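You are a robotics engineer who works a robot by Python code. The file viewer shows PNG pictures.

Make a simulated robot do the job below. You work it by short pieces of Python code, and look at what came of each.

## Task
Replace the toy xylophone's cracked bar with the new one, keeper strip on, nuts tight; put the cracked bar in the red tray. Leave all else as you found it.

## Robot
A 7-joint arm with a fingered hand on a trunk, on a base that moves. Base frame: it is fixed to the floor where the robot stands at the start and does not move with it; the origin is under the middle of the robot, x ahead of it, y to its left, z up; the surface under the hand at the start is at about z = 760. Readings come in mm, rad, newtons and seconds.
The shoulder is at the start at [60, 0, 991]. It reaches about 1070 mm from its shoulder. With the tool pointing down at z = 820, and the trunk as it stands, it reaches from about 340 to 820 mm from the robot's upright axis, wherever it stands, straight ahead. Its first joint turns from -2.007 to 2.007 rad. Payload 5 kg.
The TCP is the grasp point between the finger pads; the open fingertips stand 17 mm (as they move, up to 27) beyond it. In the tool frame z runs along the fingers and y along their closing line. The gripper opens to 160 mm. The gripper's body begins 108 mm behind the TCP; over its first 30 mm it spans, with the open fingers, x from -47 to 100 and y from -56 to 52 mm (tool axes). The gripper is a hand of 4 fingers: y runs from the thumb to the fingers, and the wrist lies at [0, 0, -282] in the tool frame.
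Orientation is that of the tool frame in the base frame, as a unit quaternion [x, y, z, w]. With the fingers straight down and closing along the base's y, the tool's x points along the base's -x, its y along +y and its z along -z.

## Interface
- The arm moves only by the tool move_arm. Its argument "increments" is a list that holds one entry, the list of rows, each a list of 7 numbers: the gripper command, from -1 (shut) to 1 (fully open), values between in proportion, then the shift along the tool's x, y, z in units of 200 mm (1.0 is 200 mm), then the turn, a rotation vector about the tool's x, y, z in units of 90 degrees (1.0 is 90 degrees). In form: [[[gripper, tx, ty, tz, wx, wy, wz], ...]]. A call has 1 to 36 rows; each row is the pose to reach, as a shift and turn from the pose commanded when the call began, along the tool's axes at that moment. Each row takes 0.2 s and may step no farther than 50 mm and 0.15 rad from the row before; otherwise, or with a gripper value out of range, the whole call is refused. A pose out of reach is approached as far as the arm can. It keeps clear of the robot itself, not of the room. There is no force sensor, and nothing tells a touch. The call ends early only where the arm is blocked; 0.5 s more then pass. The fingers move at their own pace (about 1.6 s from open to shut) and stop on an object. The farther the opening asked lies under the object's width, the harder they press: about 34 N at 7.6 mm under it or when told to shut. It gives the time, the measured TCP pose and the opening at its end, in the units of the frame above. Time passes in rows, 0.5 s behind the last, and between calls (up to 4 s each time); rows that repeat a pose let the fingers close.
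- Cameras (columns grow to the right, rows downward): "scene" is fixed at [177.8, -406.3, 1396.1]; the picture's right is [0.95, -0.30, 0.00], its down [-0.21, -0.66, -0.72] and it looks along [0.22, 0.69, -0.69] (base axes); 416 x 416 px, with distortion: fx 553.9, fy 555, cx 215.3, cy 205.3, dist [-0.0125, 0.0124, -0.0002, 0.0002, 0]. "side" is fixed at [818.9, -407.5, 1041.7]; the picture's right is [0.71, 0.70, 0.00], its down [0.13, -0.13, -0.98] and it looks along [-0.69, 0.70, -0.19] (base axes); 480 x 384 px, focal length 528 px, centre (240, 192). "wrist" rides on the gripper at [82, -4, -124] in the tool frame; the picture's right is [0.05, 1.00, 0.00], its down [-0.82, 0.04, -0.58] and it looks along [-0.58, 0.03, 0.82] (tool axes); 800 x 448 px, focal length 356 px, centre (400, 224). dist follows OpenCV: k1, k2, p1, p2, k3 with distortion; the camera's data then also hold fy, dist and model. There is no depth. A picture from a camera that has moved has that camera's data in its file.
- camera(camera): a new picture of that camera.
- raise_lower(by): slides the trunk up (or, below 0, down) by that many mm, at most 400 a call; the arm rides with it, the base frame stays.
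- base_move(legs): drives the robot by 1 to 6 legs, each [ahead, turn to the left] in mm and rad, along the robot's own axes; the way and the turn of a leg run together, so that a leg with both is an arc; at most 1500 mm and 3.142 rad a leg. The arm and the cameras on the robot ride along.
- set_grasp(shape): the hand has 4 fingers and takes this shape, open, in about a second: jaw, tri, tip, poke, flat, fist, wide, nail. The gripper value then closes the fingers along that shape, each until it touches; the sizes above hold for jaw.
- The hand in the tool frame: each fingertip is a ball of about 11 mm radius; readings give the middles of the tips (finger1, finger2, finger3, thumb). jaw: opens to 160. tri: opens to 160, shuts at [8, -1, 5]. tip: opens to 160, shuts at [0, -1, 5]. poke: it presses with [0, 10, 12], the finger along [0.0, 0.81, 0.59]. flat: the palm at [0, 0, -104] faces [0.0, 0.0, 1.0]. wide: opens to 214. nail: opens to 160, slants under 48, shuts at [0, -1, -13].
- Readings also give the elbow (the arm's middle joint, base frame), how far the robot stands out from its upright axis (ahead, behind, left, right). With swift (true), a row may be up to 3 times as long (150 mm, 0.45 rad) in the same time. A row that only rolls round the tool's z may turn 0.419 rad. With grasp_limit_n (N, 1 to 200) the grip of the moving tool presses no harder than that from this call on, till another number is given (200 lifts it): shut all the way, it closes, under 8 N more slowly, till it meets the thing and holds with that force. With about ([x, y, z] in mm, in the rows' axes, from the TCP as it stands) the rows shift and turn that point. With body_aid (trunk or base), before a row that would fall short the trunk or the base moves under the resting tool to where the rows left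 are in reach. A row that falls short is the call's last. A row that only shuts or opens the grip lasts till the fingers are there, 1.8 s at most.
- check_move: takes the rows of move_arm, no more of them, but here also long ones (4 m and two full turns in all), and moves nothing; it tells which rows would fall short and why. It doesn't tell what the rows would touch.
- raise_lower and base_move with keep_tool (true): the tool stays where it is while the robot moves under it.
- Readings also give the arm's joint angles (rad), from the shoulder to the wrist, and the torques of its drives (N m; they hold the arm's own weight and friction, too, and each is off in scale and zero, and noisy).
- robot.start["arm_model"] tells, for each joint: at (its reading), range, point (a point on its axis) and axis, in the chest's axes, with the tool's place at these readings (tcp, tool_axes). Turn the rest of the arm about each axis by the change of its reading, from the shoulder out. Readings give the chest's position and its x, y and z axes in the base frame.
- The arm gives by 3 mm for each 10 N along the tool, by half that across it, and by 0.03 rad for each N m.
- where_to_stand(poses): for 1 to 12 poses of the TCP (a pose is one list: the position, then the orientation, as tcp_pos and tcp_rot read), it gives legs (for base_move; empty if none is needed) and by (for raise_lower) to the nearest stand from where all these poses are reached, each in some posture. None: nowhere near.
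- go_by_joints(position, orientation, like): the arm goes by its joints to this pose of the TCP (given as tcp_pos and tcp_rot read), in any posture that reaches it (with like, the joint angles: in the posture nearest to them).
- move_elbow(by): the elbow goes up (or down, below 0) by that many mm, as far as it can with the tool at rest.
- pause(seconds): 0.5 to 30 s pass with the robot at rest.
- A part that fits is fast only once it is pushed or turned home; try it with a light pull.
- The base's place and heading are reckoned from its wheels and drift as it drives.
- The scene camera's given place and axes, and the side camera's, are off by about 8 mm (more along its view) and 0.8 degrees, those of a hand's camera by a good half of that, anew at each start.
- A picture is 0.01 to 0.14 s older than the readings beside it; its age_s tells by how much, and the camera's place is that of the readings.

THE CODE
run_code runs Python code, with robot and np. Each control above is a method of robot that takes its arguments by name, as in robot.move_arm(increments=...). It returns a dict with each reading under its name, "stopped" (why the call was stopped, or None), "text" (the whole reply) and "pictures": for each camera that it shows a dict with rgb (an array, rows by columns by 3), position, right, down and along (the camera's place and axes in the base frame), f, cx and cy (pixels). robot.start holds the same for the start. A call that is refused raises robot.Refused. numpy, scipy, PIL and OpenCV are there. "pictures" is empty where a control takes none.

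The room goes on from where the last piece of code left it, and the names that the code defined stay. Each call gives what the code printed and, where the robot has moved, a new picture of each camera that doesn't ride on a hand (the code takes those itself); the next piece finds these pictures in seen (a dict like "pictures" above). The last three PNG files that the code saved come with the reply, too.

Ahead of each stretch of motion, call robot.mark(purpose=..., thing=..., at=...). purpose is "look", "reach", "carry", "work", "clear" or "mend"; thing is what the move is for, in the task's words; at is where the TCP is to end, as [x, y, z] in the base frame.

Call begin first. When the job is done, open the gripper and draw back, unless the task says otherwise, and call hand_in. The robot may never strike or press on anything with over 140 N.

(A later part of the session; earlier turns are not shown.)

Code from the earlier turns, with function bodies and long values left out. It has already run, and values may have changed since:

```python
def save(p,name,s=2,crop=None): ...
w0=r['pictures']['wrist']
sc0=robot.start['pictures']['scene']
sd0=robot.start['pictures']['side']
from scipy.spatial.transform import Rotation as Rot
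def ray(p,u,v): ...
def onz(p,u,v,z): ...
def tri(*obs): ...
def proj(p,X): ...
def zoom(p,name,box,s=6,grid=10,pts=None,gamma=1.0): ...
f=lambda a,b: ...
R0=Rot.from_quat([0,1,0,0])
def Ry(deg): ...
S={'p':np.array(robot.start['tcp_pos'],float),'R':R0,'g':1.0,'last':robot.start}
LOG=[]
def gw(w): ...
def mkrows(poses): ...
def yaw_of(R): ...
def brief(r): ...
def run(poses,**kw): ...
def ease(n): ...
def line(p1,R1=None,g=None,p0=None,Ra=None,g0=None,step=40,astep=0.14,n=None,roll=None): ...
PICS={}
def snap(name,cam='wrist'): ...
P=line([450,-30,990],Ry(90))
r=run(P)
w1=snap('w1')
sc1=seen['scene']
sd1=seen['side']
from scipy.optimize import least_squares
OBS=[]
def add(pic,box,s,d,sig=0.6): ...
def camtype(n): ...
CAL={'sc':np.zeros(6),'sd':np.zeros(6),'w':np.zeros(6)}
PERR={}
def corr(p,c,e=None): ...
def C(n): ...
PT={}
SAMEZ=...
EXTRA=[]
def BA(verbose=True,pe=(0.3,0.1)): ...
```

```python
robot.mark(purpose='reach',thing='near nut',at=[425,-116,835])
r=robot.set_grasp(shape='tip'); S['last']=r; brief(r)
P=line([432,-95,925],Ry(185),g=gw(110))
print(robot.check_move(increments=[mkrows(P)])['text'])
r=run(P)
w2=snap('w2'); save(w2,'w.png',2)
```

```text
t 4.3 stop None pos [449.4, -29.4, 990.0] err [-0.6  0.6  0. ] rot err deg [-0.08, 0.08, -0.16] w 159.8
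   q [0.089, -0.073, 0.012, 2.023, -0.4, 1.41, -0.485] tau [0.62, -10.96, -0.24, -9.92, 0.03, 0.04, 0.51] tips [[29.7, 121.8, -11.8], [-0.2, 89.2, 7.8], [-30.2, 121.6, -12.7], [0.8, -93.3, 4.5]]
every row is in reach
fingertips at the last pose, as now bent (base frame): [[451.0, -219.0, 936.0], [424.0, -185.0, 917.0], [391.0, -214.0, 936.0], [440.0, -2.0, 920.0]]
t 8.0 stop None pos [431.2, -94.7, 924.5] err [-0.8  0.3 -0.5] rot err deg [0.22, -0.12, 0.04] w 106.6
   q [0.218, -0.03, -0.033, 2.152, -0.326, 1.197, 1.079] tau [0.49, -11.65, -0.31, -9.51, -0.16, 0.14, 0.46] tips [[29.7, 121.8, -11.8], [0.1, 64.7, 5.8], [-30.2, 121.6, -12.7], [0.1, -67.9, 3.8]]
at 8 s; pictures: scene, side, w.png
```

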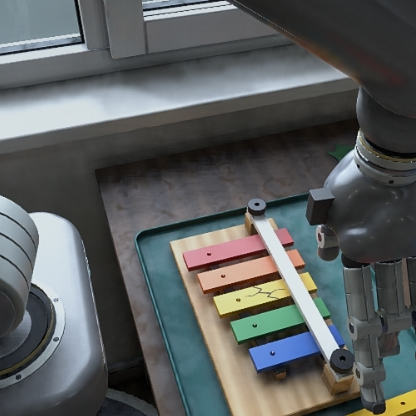

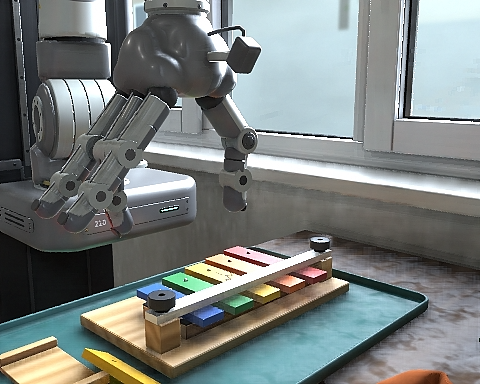

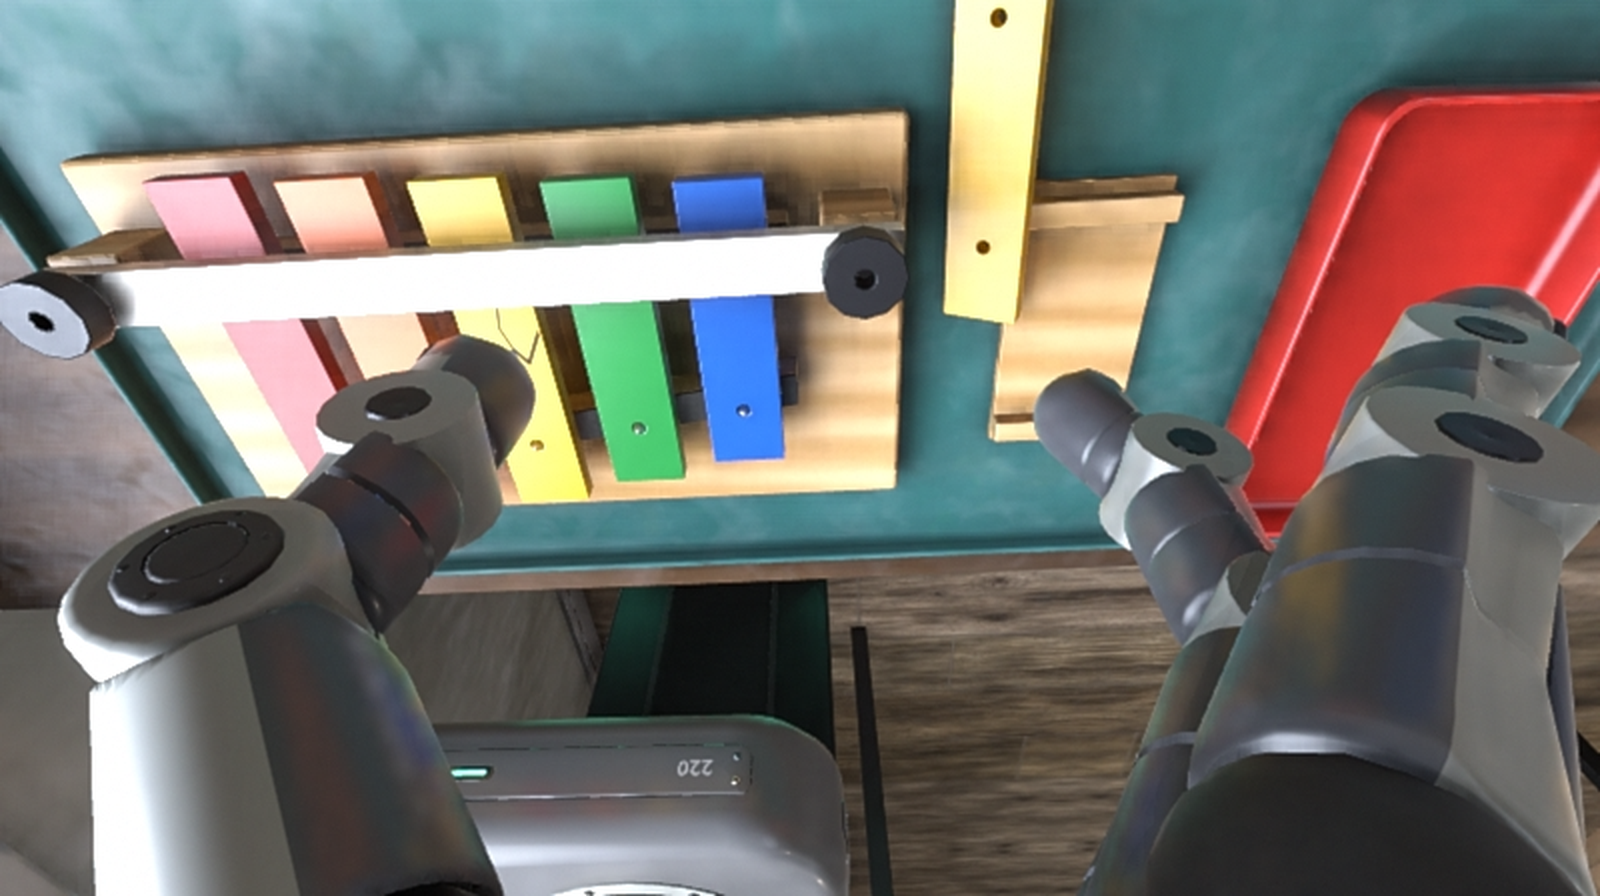

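```python
sc2=seen['scene'];sd2=seen['side'];PICS['sc2']=sc2;PICS['sd2']=sd2
zoom(w2,'a.png',(390,0,610,260),5,pts=[proj(C('w2'),v) for v in PT.values()])
zoom(w2,'b.png',(190,70,410,265),6)
zoom(w2,'c.png',(0,65,210,200),7)
```

```text
at 8 s; pictures: a.png, b.png, c.png
```

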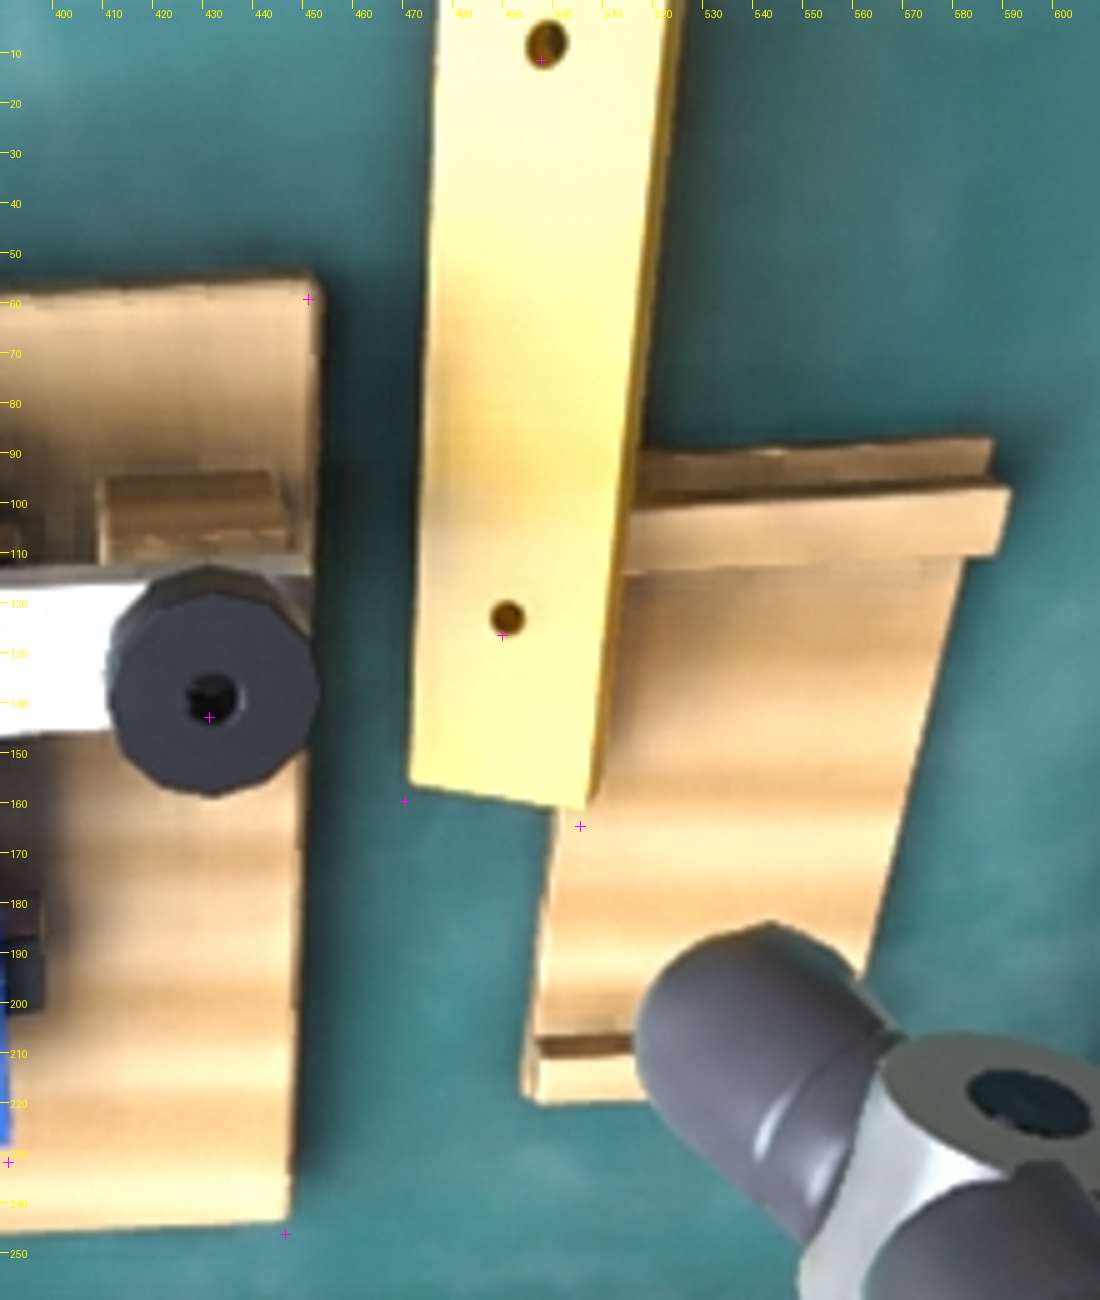

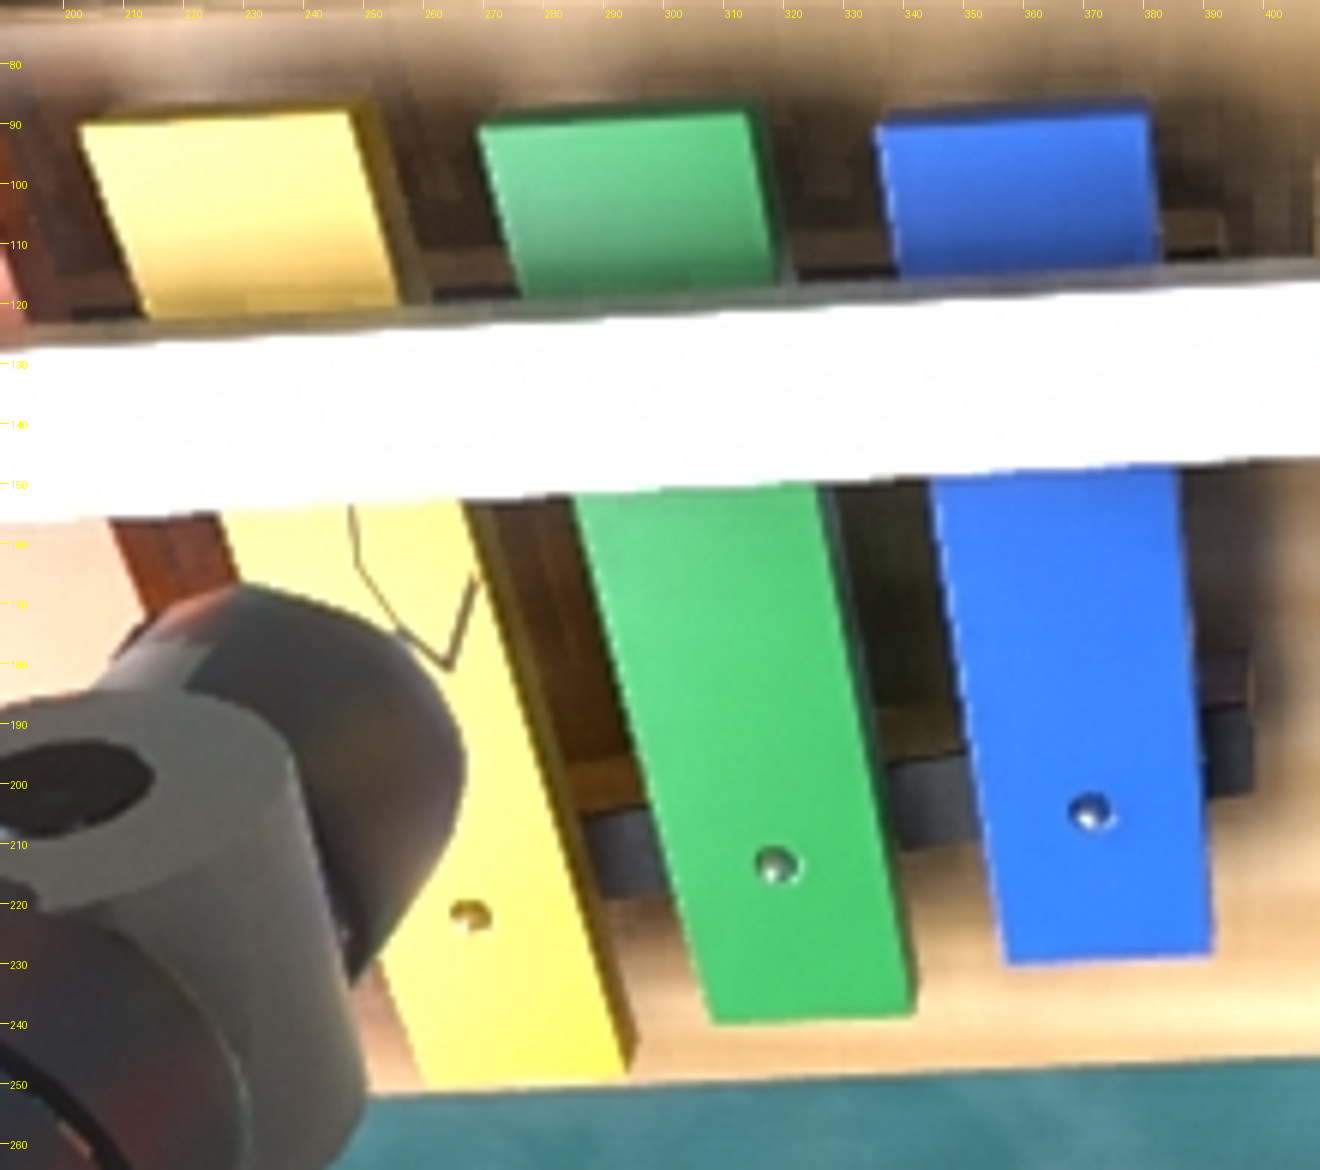

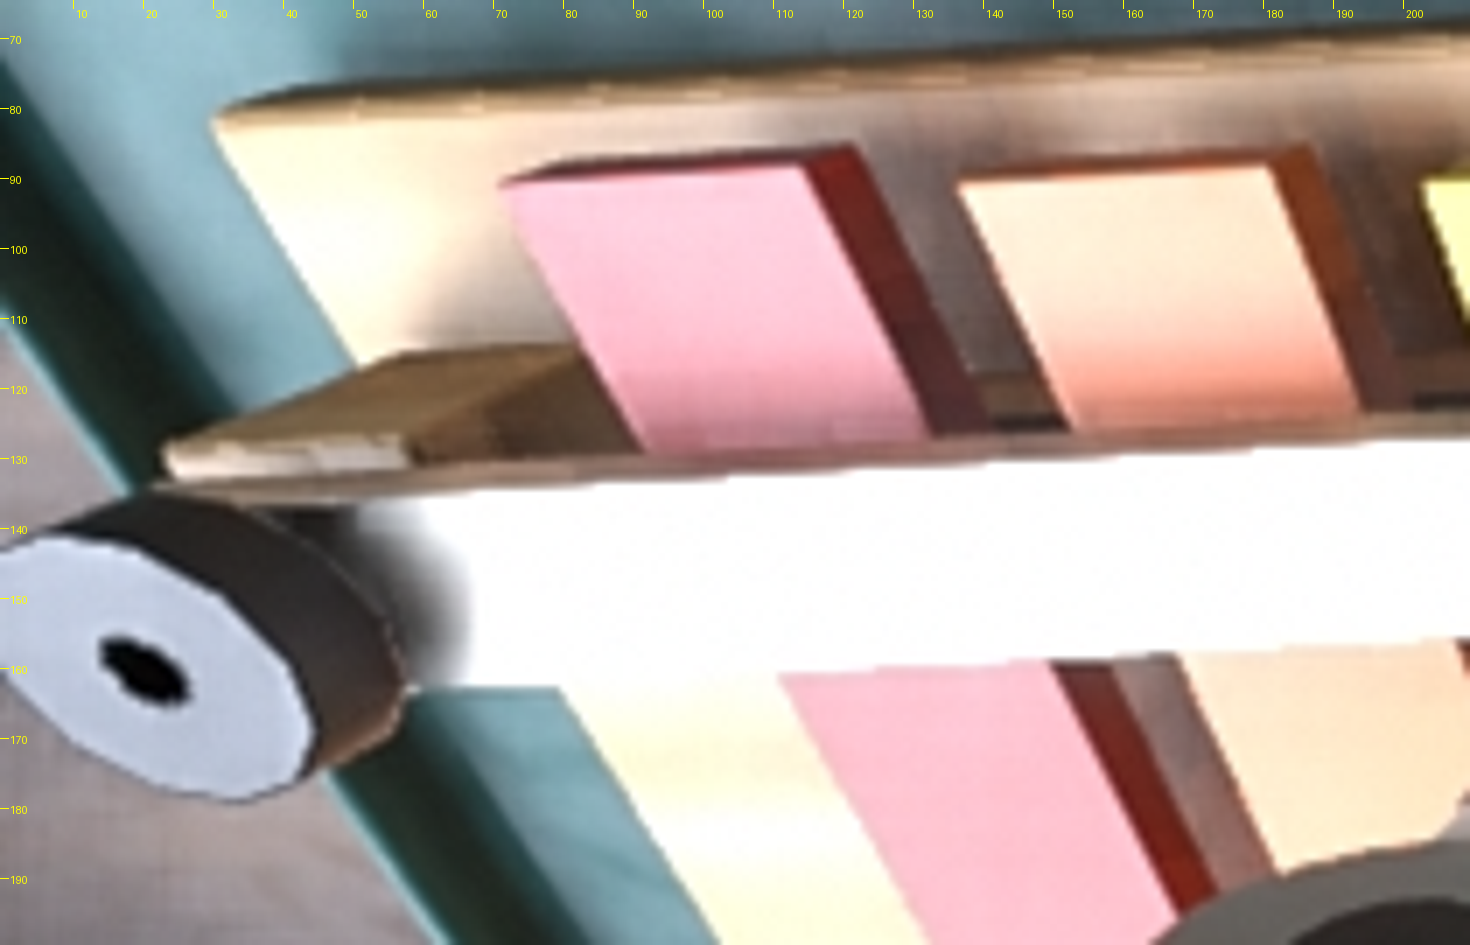

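```python
add('w2',(390,0),5,dict(nutN=(213,698),nh_p=(546,44),nh_m=(507,618),n_mp=(409,783),n_mm=(586,810),base_pm=(319,284),base_mm=(290,1217)))
add('w2',(190,70),6,dict(Ypp=(80,127),Ypm=(349,111),Gpp=(479,128),Gpm=(745,112),Bpp=(878,127),Bpm=(1146,114),Bmp=(1007,965),Bmm=(1213,955),Gmp=(713,1024),Gmm=(912,1014),Ymm=(625,1075),pinY=(470,916),pinG=(777,865),pinB=(1091,812)))
add('w2',(0,65),7,dict(nutF=(145,671),base_pp=(212,124)))
BA()
```

```text
sc [1.47, -7.63, 2.35, 0.35, 0.07, -0.34] sd [4.29, 4.4, 4.78, 0.27, 0.33, 0.3]
sd [3.86, 7.36, -18.41, -0.77, -0.21, -0.14] sd [3.29, 4.44, 3.66, 0.17, 0.31, 0.16]
w [2.52, -0.57, -1.74, -0.19, 0.4, 0.07] sd [1.14, 2.54, 3.52, 0.17, 0.25, 0.22]
Bmm [334.5 -87.3 801.2] [0.8 0.8 4.4]
Bmp [334.4 -57.6 801.4] [0.8 0.7 4.4]
Bpm [451.3 -85.7 801.2] [0.5 0.6 4.4]
Bpp [450.7 -55.6 801.1] [0.5 0.5 4.4]
Gmm [325.3 -43.3 801.2] [0.8 0.7 4.4]
Gmp [325.2 -13.6 801.3] [0.8 0.7 4.4]
Gpm [452.9 -41.1 801.3] [0.5 0.5 4.4]
Gpp [452.3 -11.  801.3] [0.4 0.5 4.4]
Ymm [315.9   1.  801.3] [0.9 0.7 4.4]
Ypm [454.8   3.1 801.3] [0.5 0.5 4.4]
Ypp [454.   33.5 801.3] [0.5 0.6 4.4]
base_mm [ 294.4 -139.8  773.5] [1.2 1.1 4.5]
base_pm [ 464.3 -136.7  773.7] [0.7 0.8 4.5]
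base_pp [458.2 173.2 773.5] [1.1 1.6 4.5]
n_mm [ 384.6 -183.6  781.6] [1.  1.1 4.5]
n_mp [ 383.2 -157.5  766.4] [1.  1.  4.6]
n_pm [ 523.2 -175.3  784.5] [ 4.4 14.8 21.1]
n_pp [ 520.6 -145.8  774.7] [ 4.  12.4 20.8]
nh_m [ 414.4 -169.2  773.6] [0.9 1.  4.5]
nh_p [ 492.3 -165.7  773.6] [0.9 1.  4.6]
nutF [421.7 154.1 830.9] [1.1 1.5 4.4]
nutN [ 426.3 -118.3  830.9] [0.6 0.7 4.4]
pinB [360.  -71.9 802.4] [0.7 0.7 4.5]
pinG [353.  -27.7 802.4] [0.7 0.6 4.5]
pinY [346.1  16.6 802.3] [0.8 0.7 4.5]
tab [206.4 401.4 753. ] [3.1 4.6 5.1]
rms 0.38361885287458214 []
at 8 s; pictures: none, as the robot has not moved
```

```python
P=line([426.5,-118.3,864],roll=103,g=gw(48))
print(robot.check_move(increments=[mkrows(P)])['text'])
r=run(P);S['yaw']=288
print([l for l in r['text'].split('\n') if 'allow' in l])
w3=snap('w3'); save(w3,'w.png',2)
```

```text
every row is in reach
fingertips at the last pose, as now bent (base frame): [[301.0, -109.0, 875.0], [364.0, -98.0, 857.0], [320.0, -52.0, 875.0], [491.0, -139.0, 859.0]]
t 12.0 stop None pos [425.9, -117.8, 864.7] err [-0.6  0.5  0.7] rot err deg [-0.21, -0.29, 0.14] w 49.4
   q [0.229, 0.063, -0.089, 2.225, -0.255, 1.0, 2.868] tau [0.34, -12.58, -0.06, -7.89, -0.02, 0.2, 0.46] tips [[30.4, 120.2, -10.9], [-0.1, 34.4, 6.3], [-29.8, 125.0, -14.9], [0.0, -36.1, 3.9]]
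["joints allow a turn about the tool's z of: [0.0, -5.934]"]
at 12 s; pictures: scene, side, w.png
```

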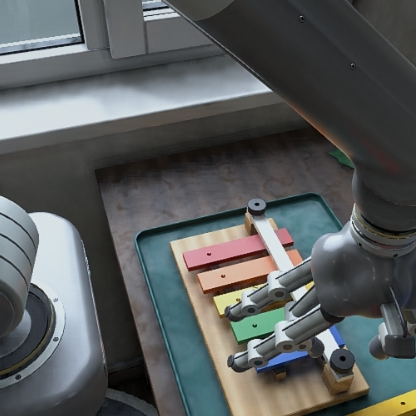

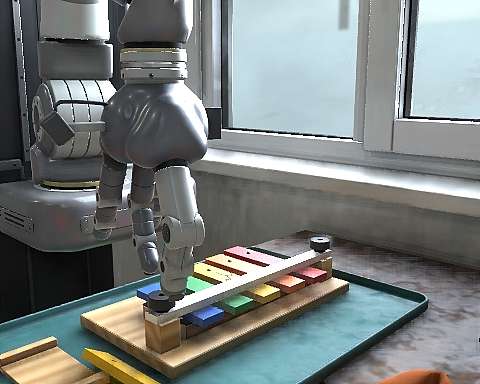

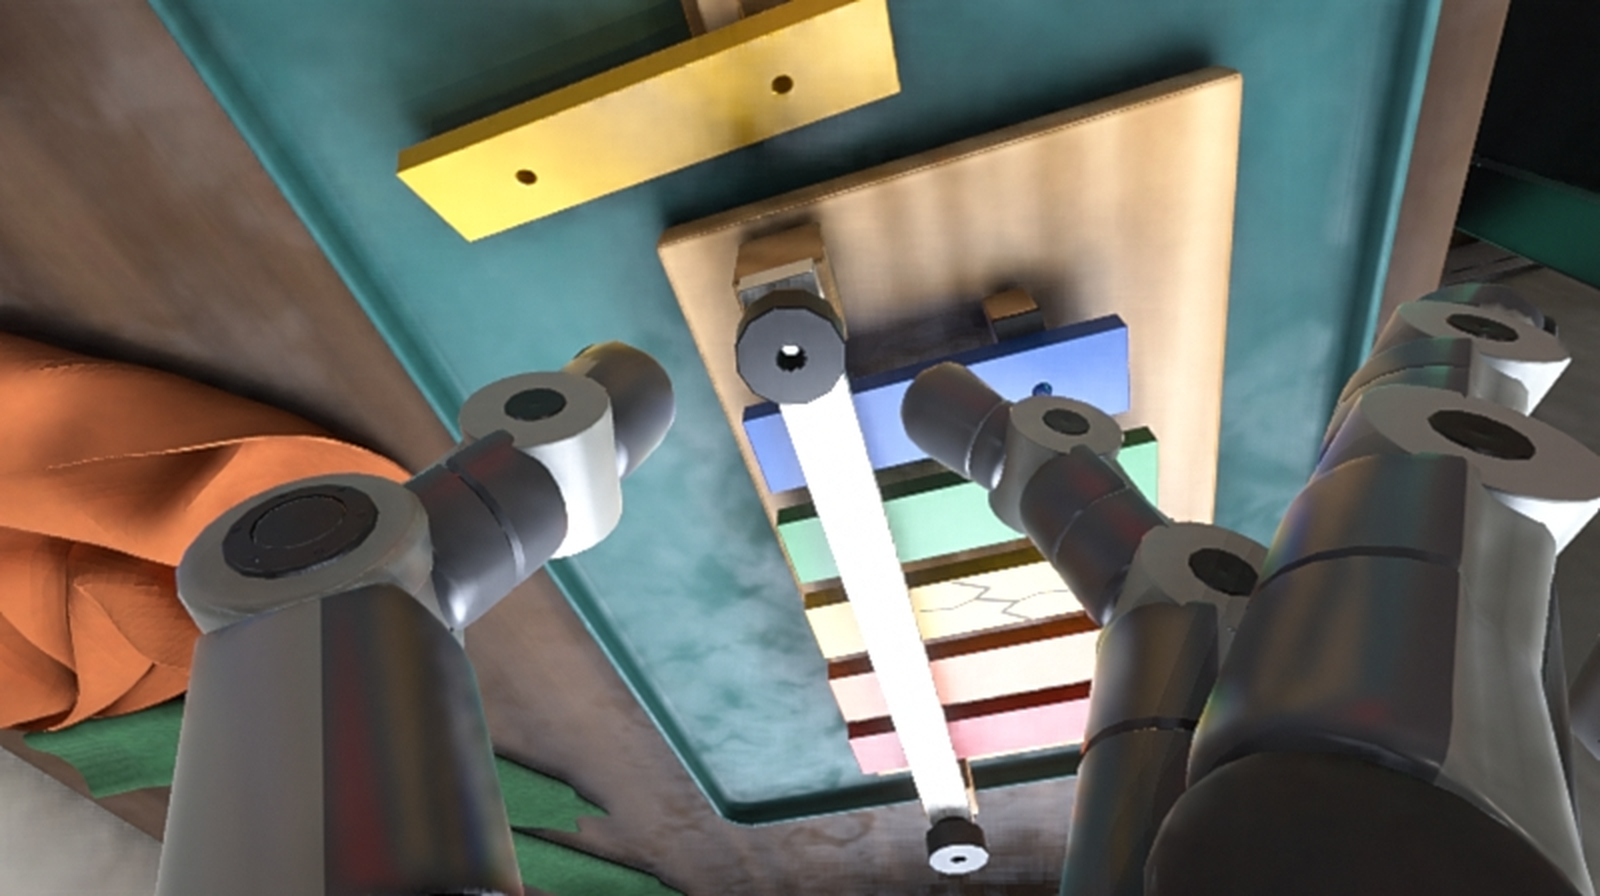

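```python
sc3=seen['scene'];sd3=seen['side'];PICS['sc3']=sc3;PICS['sd3']=sd3
c3=C('w3')
zoom(w3,'a.png',(280,100,520,270),6)
zoom(w3,'b.png',(190,0,640,140),3.5)
zoom(w3,'c.png',(380,140,600,448),4)
```

```text
at 12 s; pictures: a.png, b.png, c.png
```

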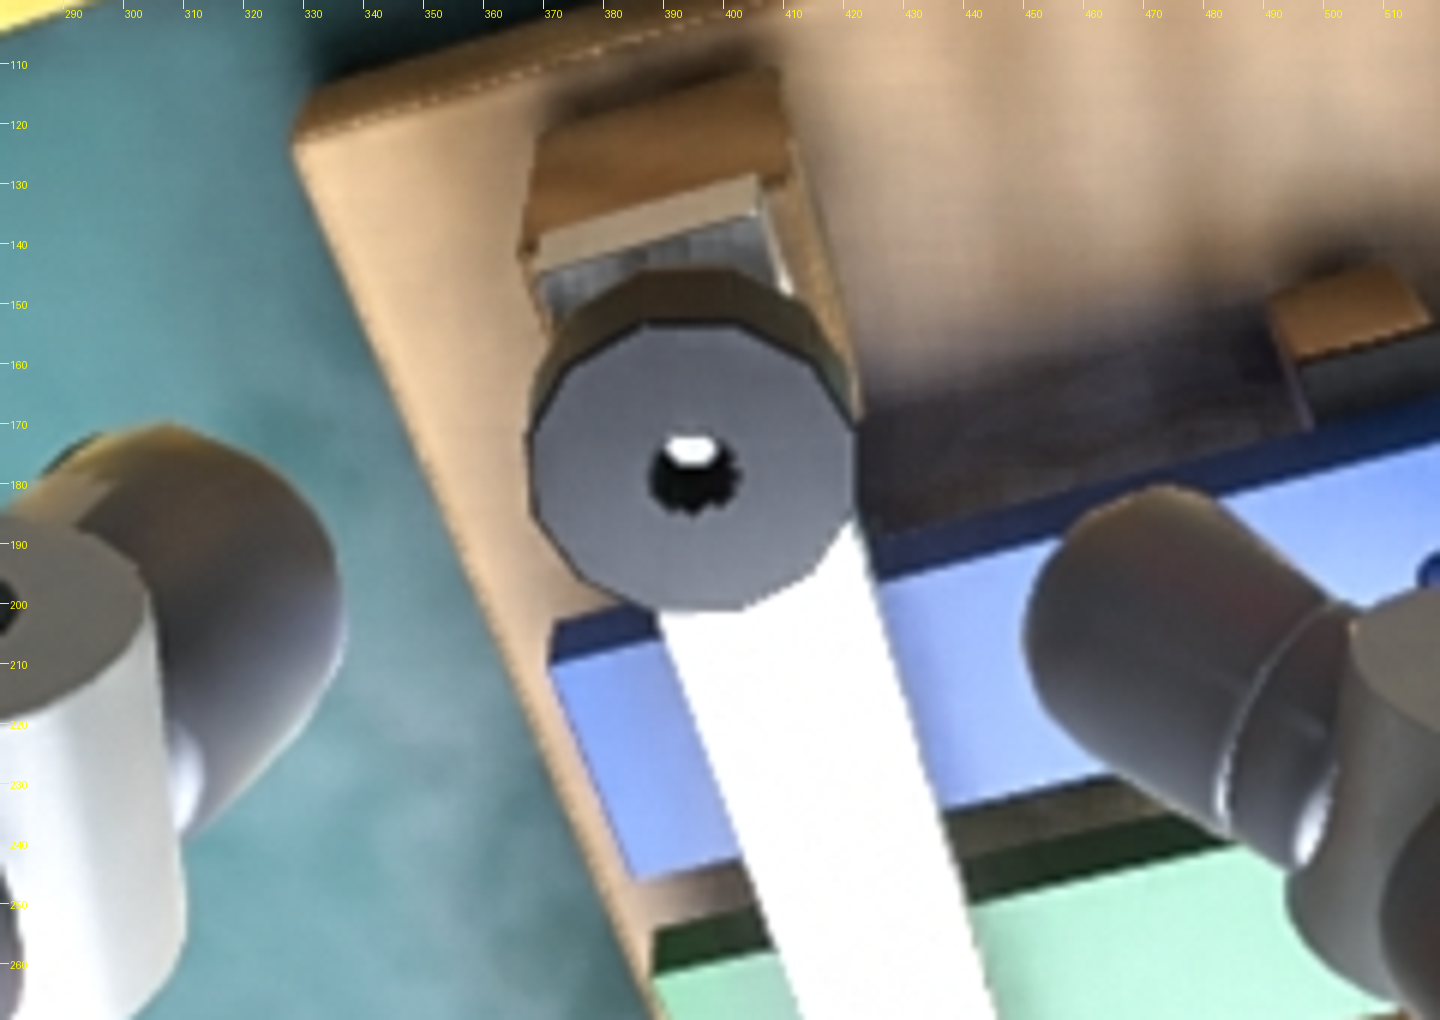

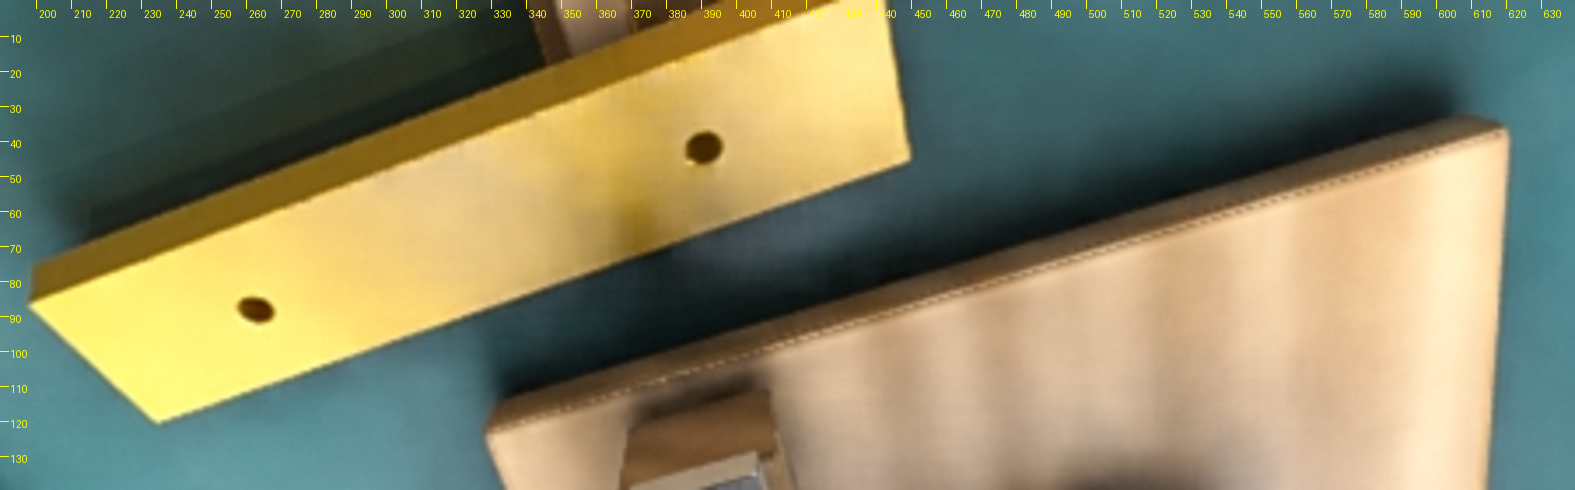

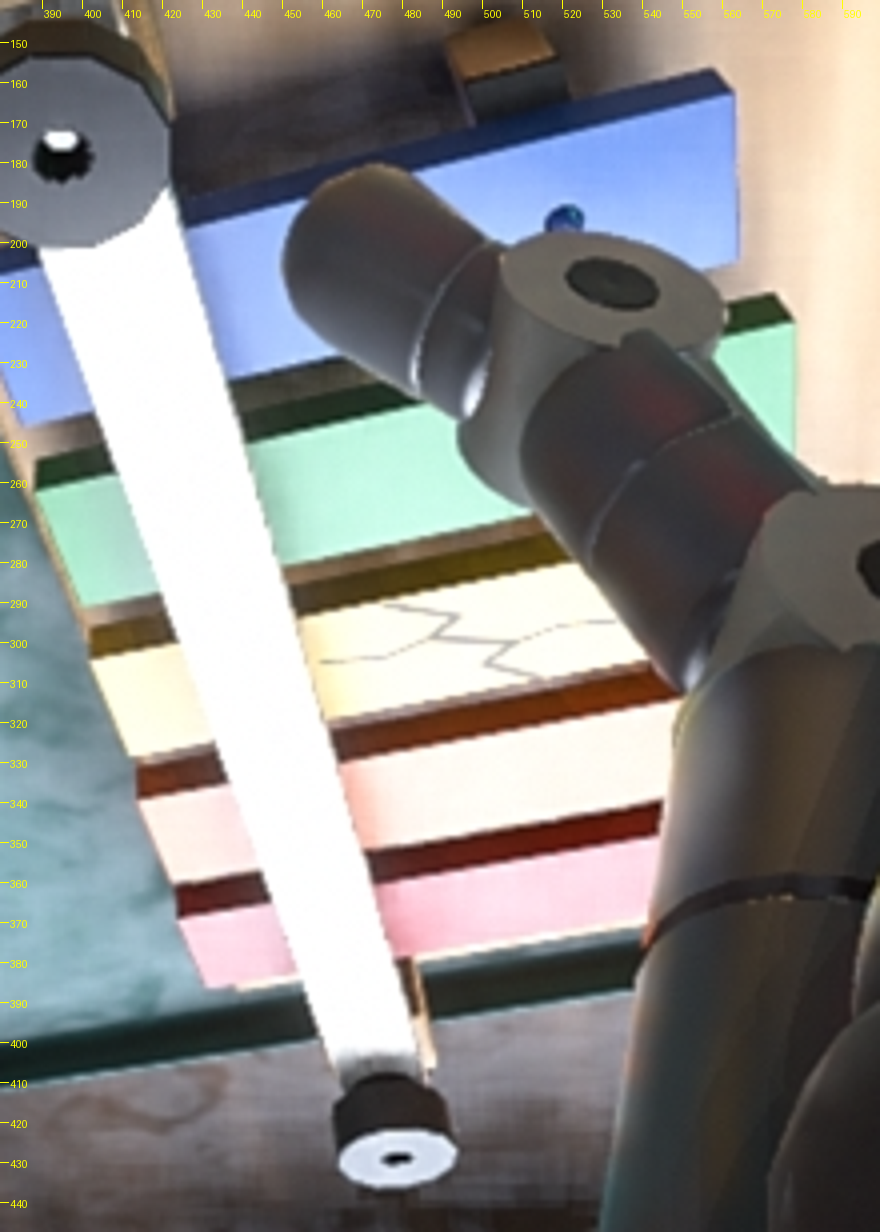

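```python
add('w3',(280,100),6,dict(nutN=(694,473),base_pm=(293,148),Bpm=(550,666),Bpp=(638,881),Gpm=(653,976)))
add('w3',(190,0),3.5,dict(n_pm=(29,303),n_pp=(158,424),nh_p=(256,309),nh_m=(704,147),n_mp=(911,159),base_mm=(1508,132)))
add('w3',(380,140),4,dict(nutF=(398,1158),Bmm=(735,93),Bmp=(739,262),Gmm=(794,322),Gpp=(84,608),Ypm=(91,659),Ypp=(131,758)))
def tool2w(pic,v,e=None):
    p=PICS[pic]; X=p['tcp']+p['rot'].apply(v)
    return X
def fingers(cal,er,P,cams):
    c=corr(PICS['w3'],cal['w'])
    a=proj(c,tool2w('w3',[0,35.5,6]));b=proj(c,tool2w('w3',[0,-37.5,4]));m=proj(c,tool2w('w3',[0,0,5]))
    return np.array([(cal['w'][2]+1.1)/1.2,(a[1]-204.5)/2,(b[1]-200.5)/2.5,(m[0]-393.75)/2])
EXTRA[:]=[fingers]
BA()
c=C('w3');print(proj(c,tool2w('w3',[0,35.5,6])),proj(c,tool2w('w3',[0,-37.5,4])),proj(c,tool2w('w3',[0,0,5])))
print({k:np.round(v,2).tolist() for k,v in PERR.items()})
# nut and strip sizes
def zx(pic,box,s,x,y): return (C(pic),box[0]+x/s-.5,box[1]+y/s-.5)
zt=PT['nutN'][2]
b=(280,100)
for xy in [(528,440),(531,506),(857,425),(852,521),(648,324),(740,322),(660,612),(745,609)]:
    q=onz(*zx('w3',b,6,*xy),zt); print(q,np.linalg.norm(q-PT['nutN']))
def onvert(c,u,v,xy):
    o,d=ray(c,u,v); t=((np.array(xy)[:2]-o[:2])@d[:2])/(d[:2]@d[:2]); return o+t*d
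q=onz(*zx('w3',b,6,648,324),zt); print('knob bottom',onvert(*zx('w3',b,6,648,270),q))
print('stud top',onvert(*zx('w3',b,6,692,442),PT['nutN']))
print('strip corner top',tri(zx('w3',b,6,537,273),zx('sd0',(0,260),6,943,343)),'bottom',tri(zx('w3',b,6,540,235),zx('sd0',(0,260),6,945,388)))
print('strip corner top2',tri(zx('w3',b,6,760,214),zx('sd0',(0,260),6,872,308)))
print('bar bottom',onvert(*zx('w3',b,6,554,623),PT['Bpm']),'base bottom',onvert(*zx('w3',b,6,312,92),PT['base_pm']))
```

```text
sc [3.23, -8.44, 10.32, 0.41, 0.08, -0.38] sd [4.03, 3.46, 2.7, 0.26, 0.32, 0.25]
sd [3.71, 4.8, -10.27, -0.75, -0.2, -0.19] sd [2.59, 2.13, 2.15, 0.17, 0.25, 0.15]
w [1.74, 0.6, -1.21, -0.1, 0.38, 0.11] sd [0.69, 0.69, 0.9, 0.11, 0.17, 0.16]
Bmm [336.3 -86.2 805.9] [0.5 0.5 1.2]
Bmp [336.  -56.9 806.1] [0.5 0.5 1.2]
Bpm [451.1 -84.5 806. ] [0.3 0.3 1.2]
Bpp [450.5 -54.8 805.9] [0.3 0.4 1.2]
Gmm [327.3 -42.8 805.9] [0.6 0.5 1.2]
Gmp [327.  -13.6 806.1] [0.6 0.6 1.2]
Gpm [452.8 -40.7 806. ] [0.3 0.4 1.2]
Gpp [452.2 -11.  806.1] [0.4 0.4 1.2]
Ymm [317.9   0.8 806.1] [0.7 0.6 1.2]
Ypm [454.5   2.9 806. ] [0.4 0.4 1.2]
Ypp [453.9  32.7 806.1] [0.5 0.5 1.2]
base_mm [ 296.8 -137.6  778.7] [0.7 0.7 1.3]
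base_pm [ 463.9 -134.4  778.9] [0.4 0.4 1.3]
base_pp [457.9 170.4 778.7] [1.  1.2 1.3]
n_mm [ 385.6 -181.   786.4] [0.7 0.6 1.4]
n_mp [ 384.2 -155.8  771.2] [0.5 0.5 1.4]
n_pm [ 522.7 -175.   786.2] [0.6 0.6 1.3]
n_pp [ 521.5 -149.1  771. ] [0.6 0.5 1.4]
nh_m [ 415.  -167.1  778.5] [0.5 0.5 1.3]
nh_p [ 491.8 -163.5  778.7] [0.5 0.5 1.3]
nutF [421.9 151.7 835. ] [0.9 1.1 1.2]
nutN [ 426.5 -116.8  835. ] [0.4 0.3 1.2]
pinB [361.3 -71.  807. ] [0.6 0.5 1.4]
pinG [354.4 -27.5 807. ] [0.6 0.5 1.3]
pinY [347.6  16.1 807. ] [0.7 0.6 1.3]
tab [210.  395.2 758.6] [2.7 3.8 2.4]
rms 0.44098522045955724 []
[477.1 205.8] [307.5 201. ] [395.8 203.6]
{'w0': [-0.08, -0.07, 0.04, -0.05, 0.04, -0.04], 'w1': [0.27, 0.0, -0.17, 0.01, -0.16, 0.03], 'w2': [-0.2, 0.23, 0.7, 0.09, 0.09, 0.06], 'w3': [0.01, -0.15, -0.39, -0.04, 0.01, -0.05]}
[ 438.6 -123.3  835. ] 13.700859403290444
[ 440.2 -117.4  835. ] 13.740294183650725
[ 412.7 -117.6  835. ] 13.817532827737786
[ 415.1 -109.1  835. ] 13.772405685156299
[ 426.5 -130.4  835. ] 13.581576727266482
[ 419.5 -128.6  835. ] 13.77371172329995
[ 432.9 -104.8  835. ] 13.581220053958415
[ 425.8 -103.2  835. ] 13.652540537129331
knob bottom [ 426.7 -130.4  824.5]
stud top [ 426.7 -116.8  829.5]
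strip corner top (array([ 436.5, -130.6,  819.1]), [0.1, 0.1]) bottom (array([ 436.7, -130.7,  811.3]), [0.0, 0.0])
strip corner top2 (array([ 417. , -130.6,  818.9]), [0.1, 0.1])
bar bottom [451.  -84.4 798.1] base bottom [ 464.1 -134.6  763.3]
at 12 s; pictures: none, as the robot has not moved
```

```python
NN=PT['nutN'].copy()
P=line([NN[0]+.2,NN[1]-.1,837.0],g=gw(40),step=12)
P+=[(P[-1][0],P[-1][1],-1.0)]
r=run(P,grasp_limit_n=25)
w4=snap('w4')
robot.mark(purpose='work',thing='near nut',at=[NN[0],NN[1],838])
P=line(S['p'],roll=-24,n=3)
r=run(P);S['yaw']-=24
w5=snap('w5')
zoom(w4,'a.png',(250,110,550,290),4);zoom(w5,'b.png',(0,0,800,448),2,grid=50,pts=[proj(C('w5'),v) for v in PT.values()])
```

```text
t 14.4 stop None pos [425.8, -116.0, 835.9] err [-0.9  0.9 -1.1] rot err deg [-0.28, -0.2, -0.02] w 21.9
   q [0.227, 0.112, -0.089, 2.255, -0.22, 0.908, 2.887] tau [0.5, -13.39, -0.25, -8.79, -0.01, 0.11, 0.51] tips [[29.7, 110.9, -3.6], [-0.1, 19.8, 6.6], [-29.6, 110.9, -4.3], [-0.3, -23.4, 4.0]]
t 15.8 stop None pos [426.3, -116.4, 836.1] err [-0.4  0.5 -0.9] rot err deg [-0.15, -0.17, -0.0] w 21.8
   q [0.251, 0.113, -0.063, 2.253, -0.227, 0.909, 2.475] tau [0.51, -14.22, -0.48, -8.77, -0.06, 0.0, 0.53] tips [[30.4, 99.1, 2.5], [-0.1, 19.8, 6.6], [-29.9, 95.0, 4.9], [-0.3, -23.4, 4.0]]
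at 16 s; pictures: scene, side, a.png, b.png
```

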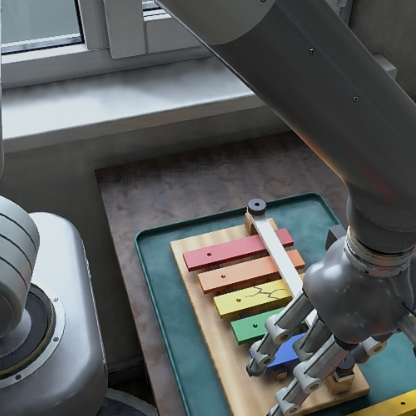

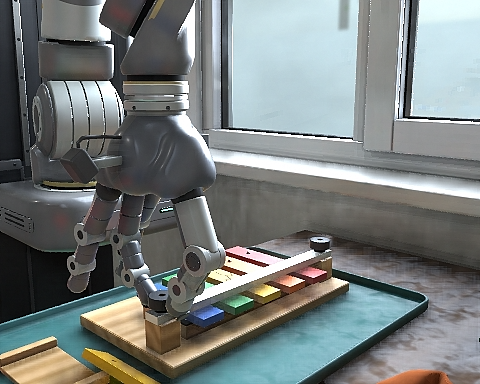

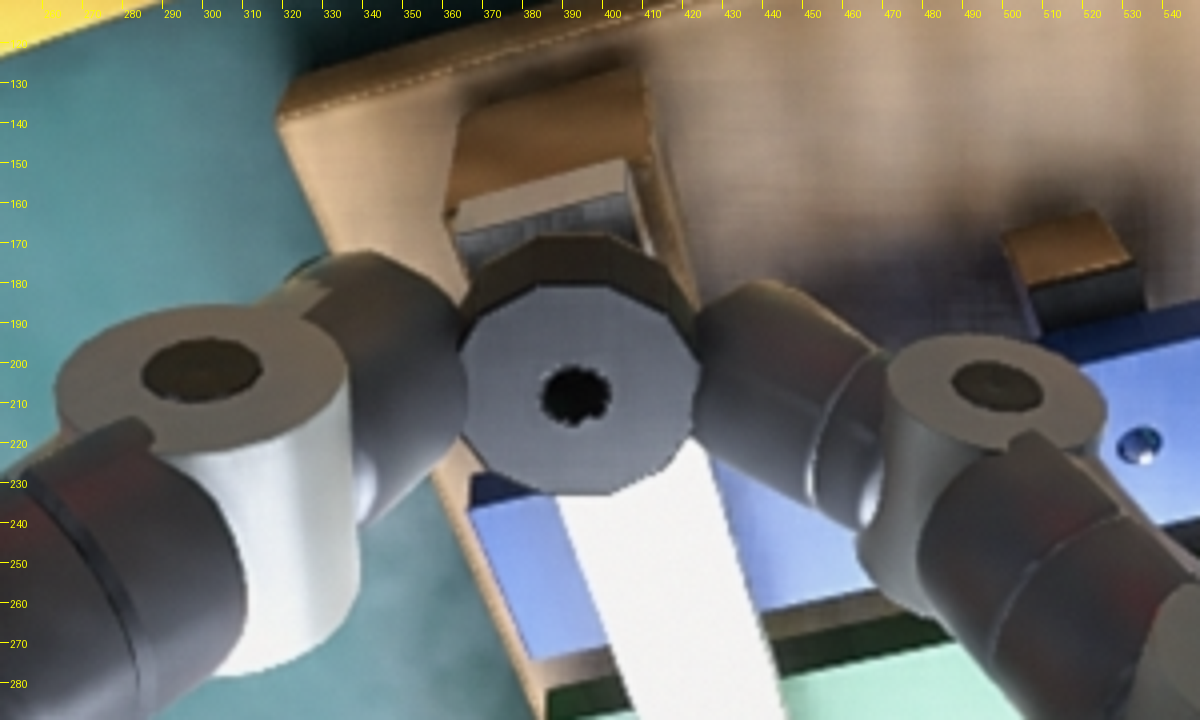

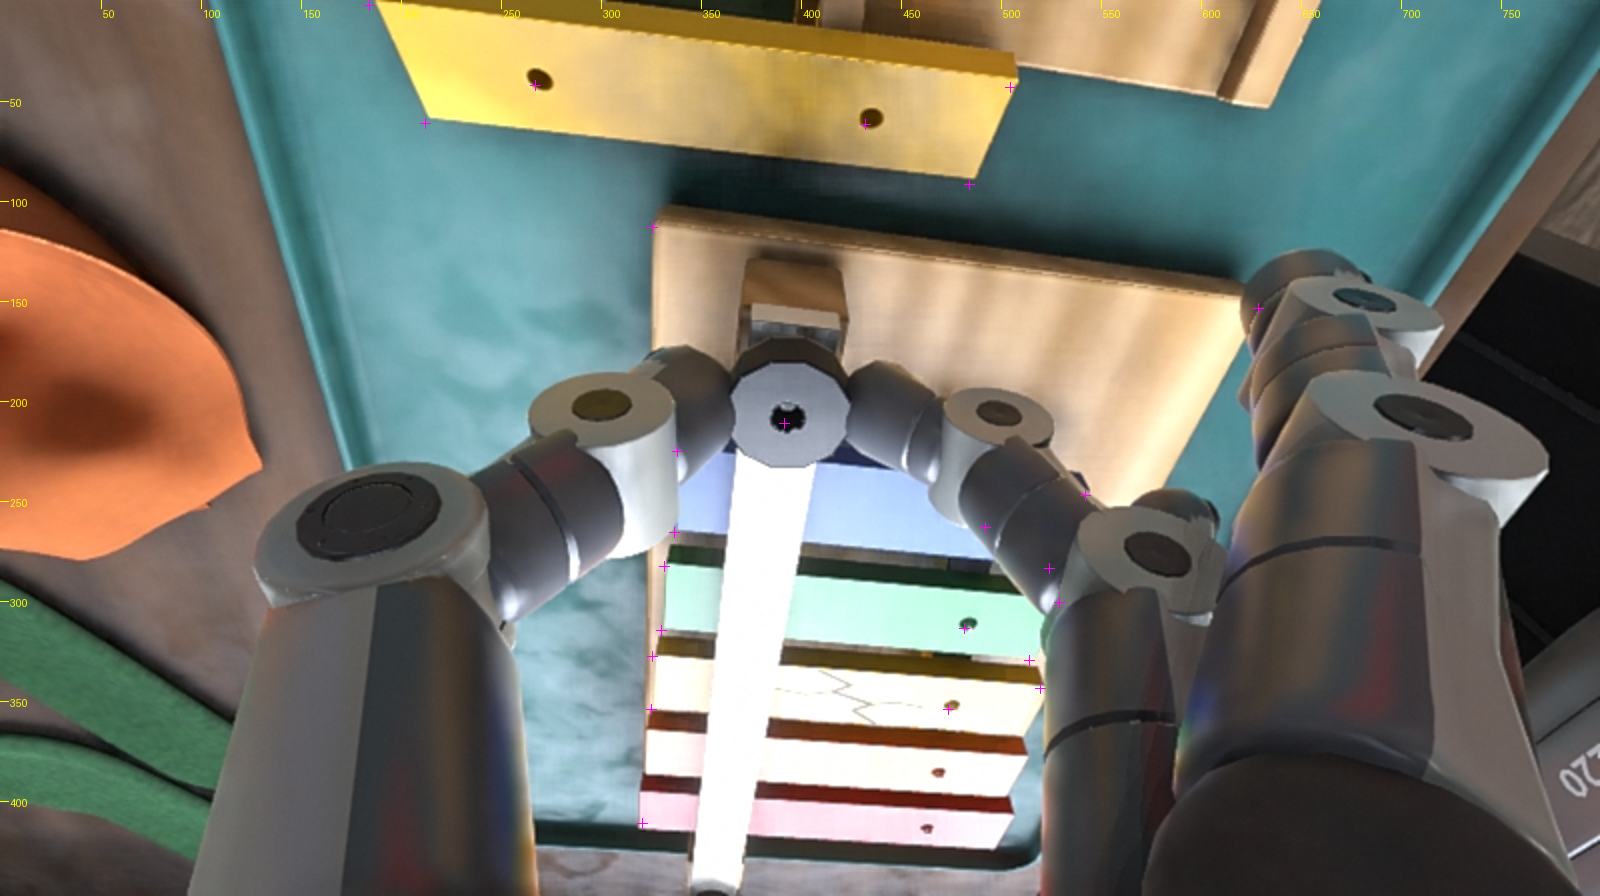

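```python
r=robot.camera(camera='wrist'); print(r.keys()); w6=snap('w6')
zoom(w6,'a.png',(0,0,800,448),2,grid=50)
zoom(seen['side'],'b.png',(40,180,260,340),6)
P=line(S['p']+[0,0,2],roll=-100,n=5)
try: print(robot.check_move(increments=[mkrows(P)])['text'])
except Exception as e: print(e)
```

```text
dict_keys(['stopped', 'text', 'taken', 'pictures'])
every row is in reach
fingertips at the last pose, as now bent (base frame): [[483.0, -204.0, 835.0], [432.0, -136.0, 832.0], [424.0, -217.0, 834.0], [420.0, -95.0, 834.0]]
at 16 s; pictures: scene, side, a.png, b.png
```

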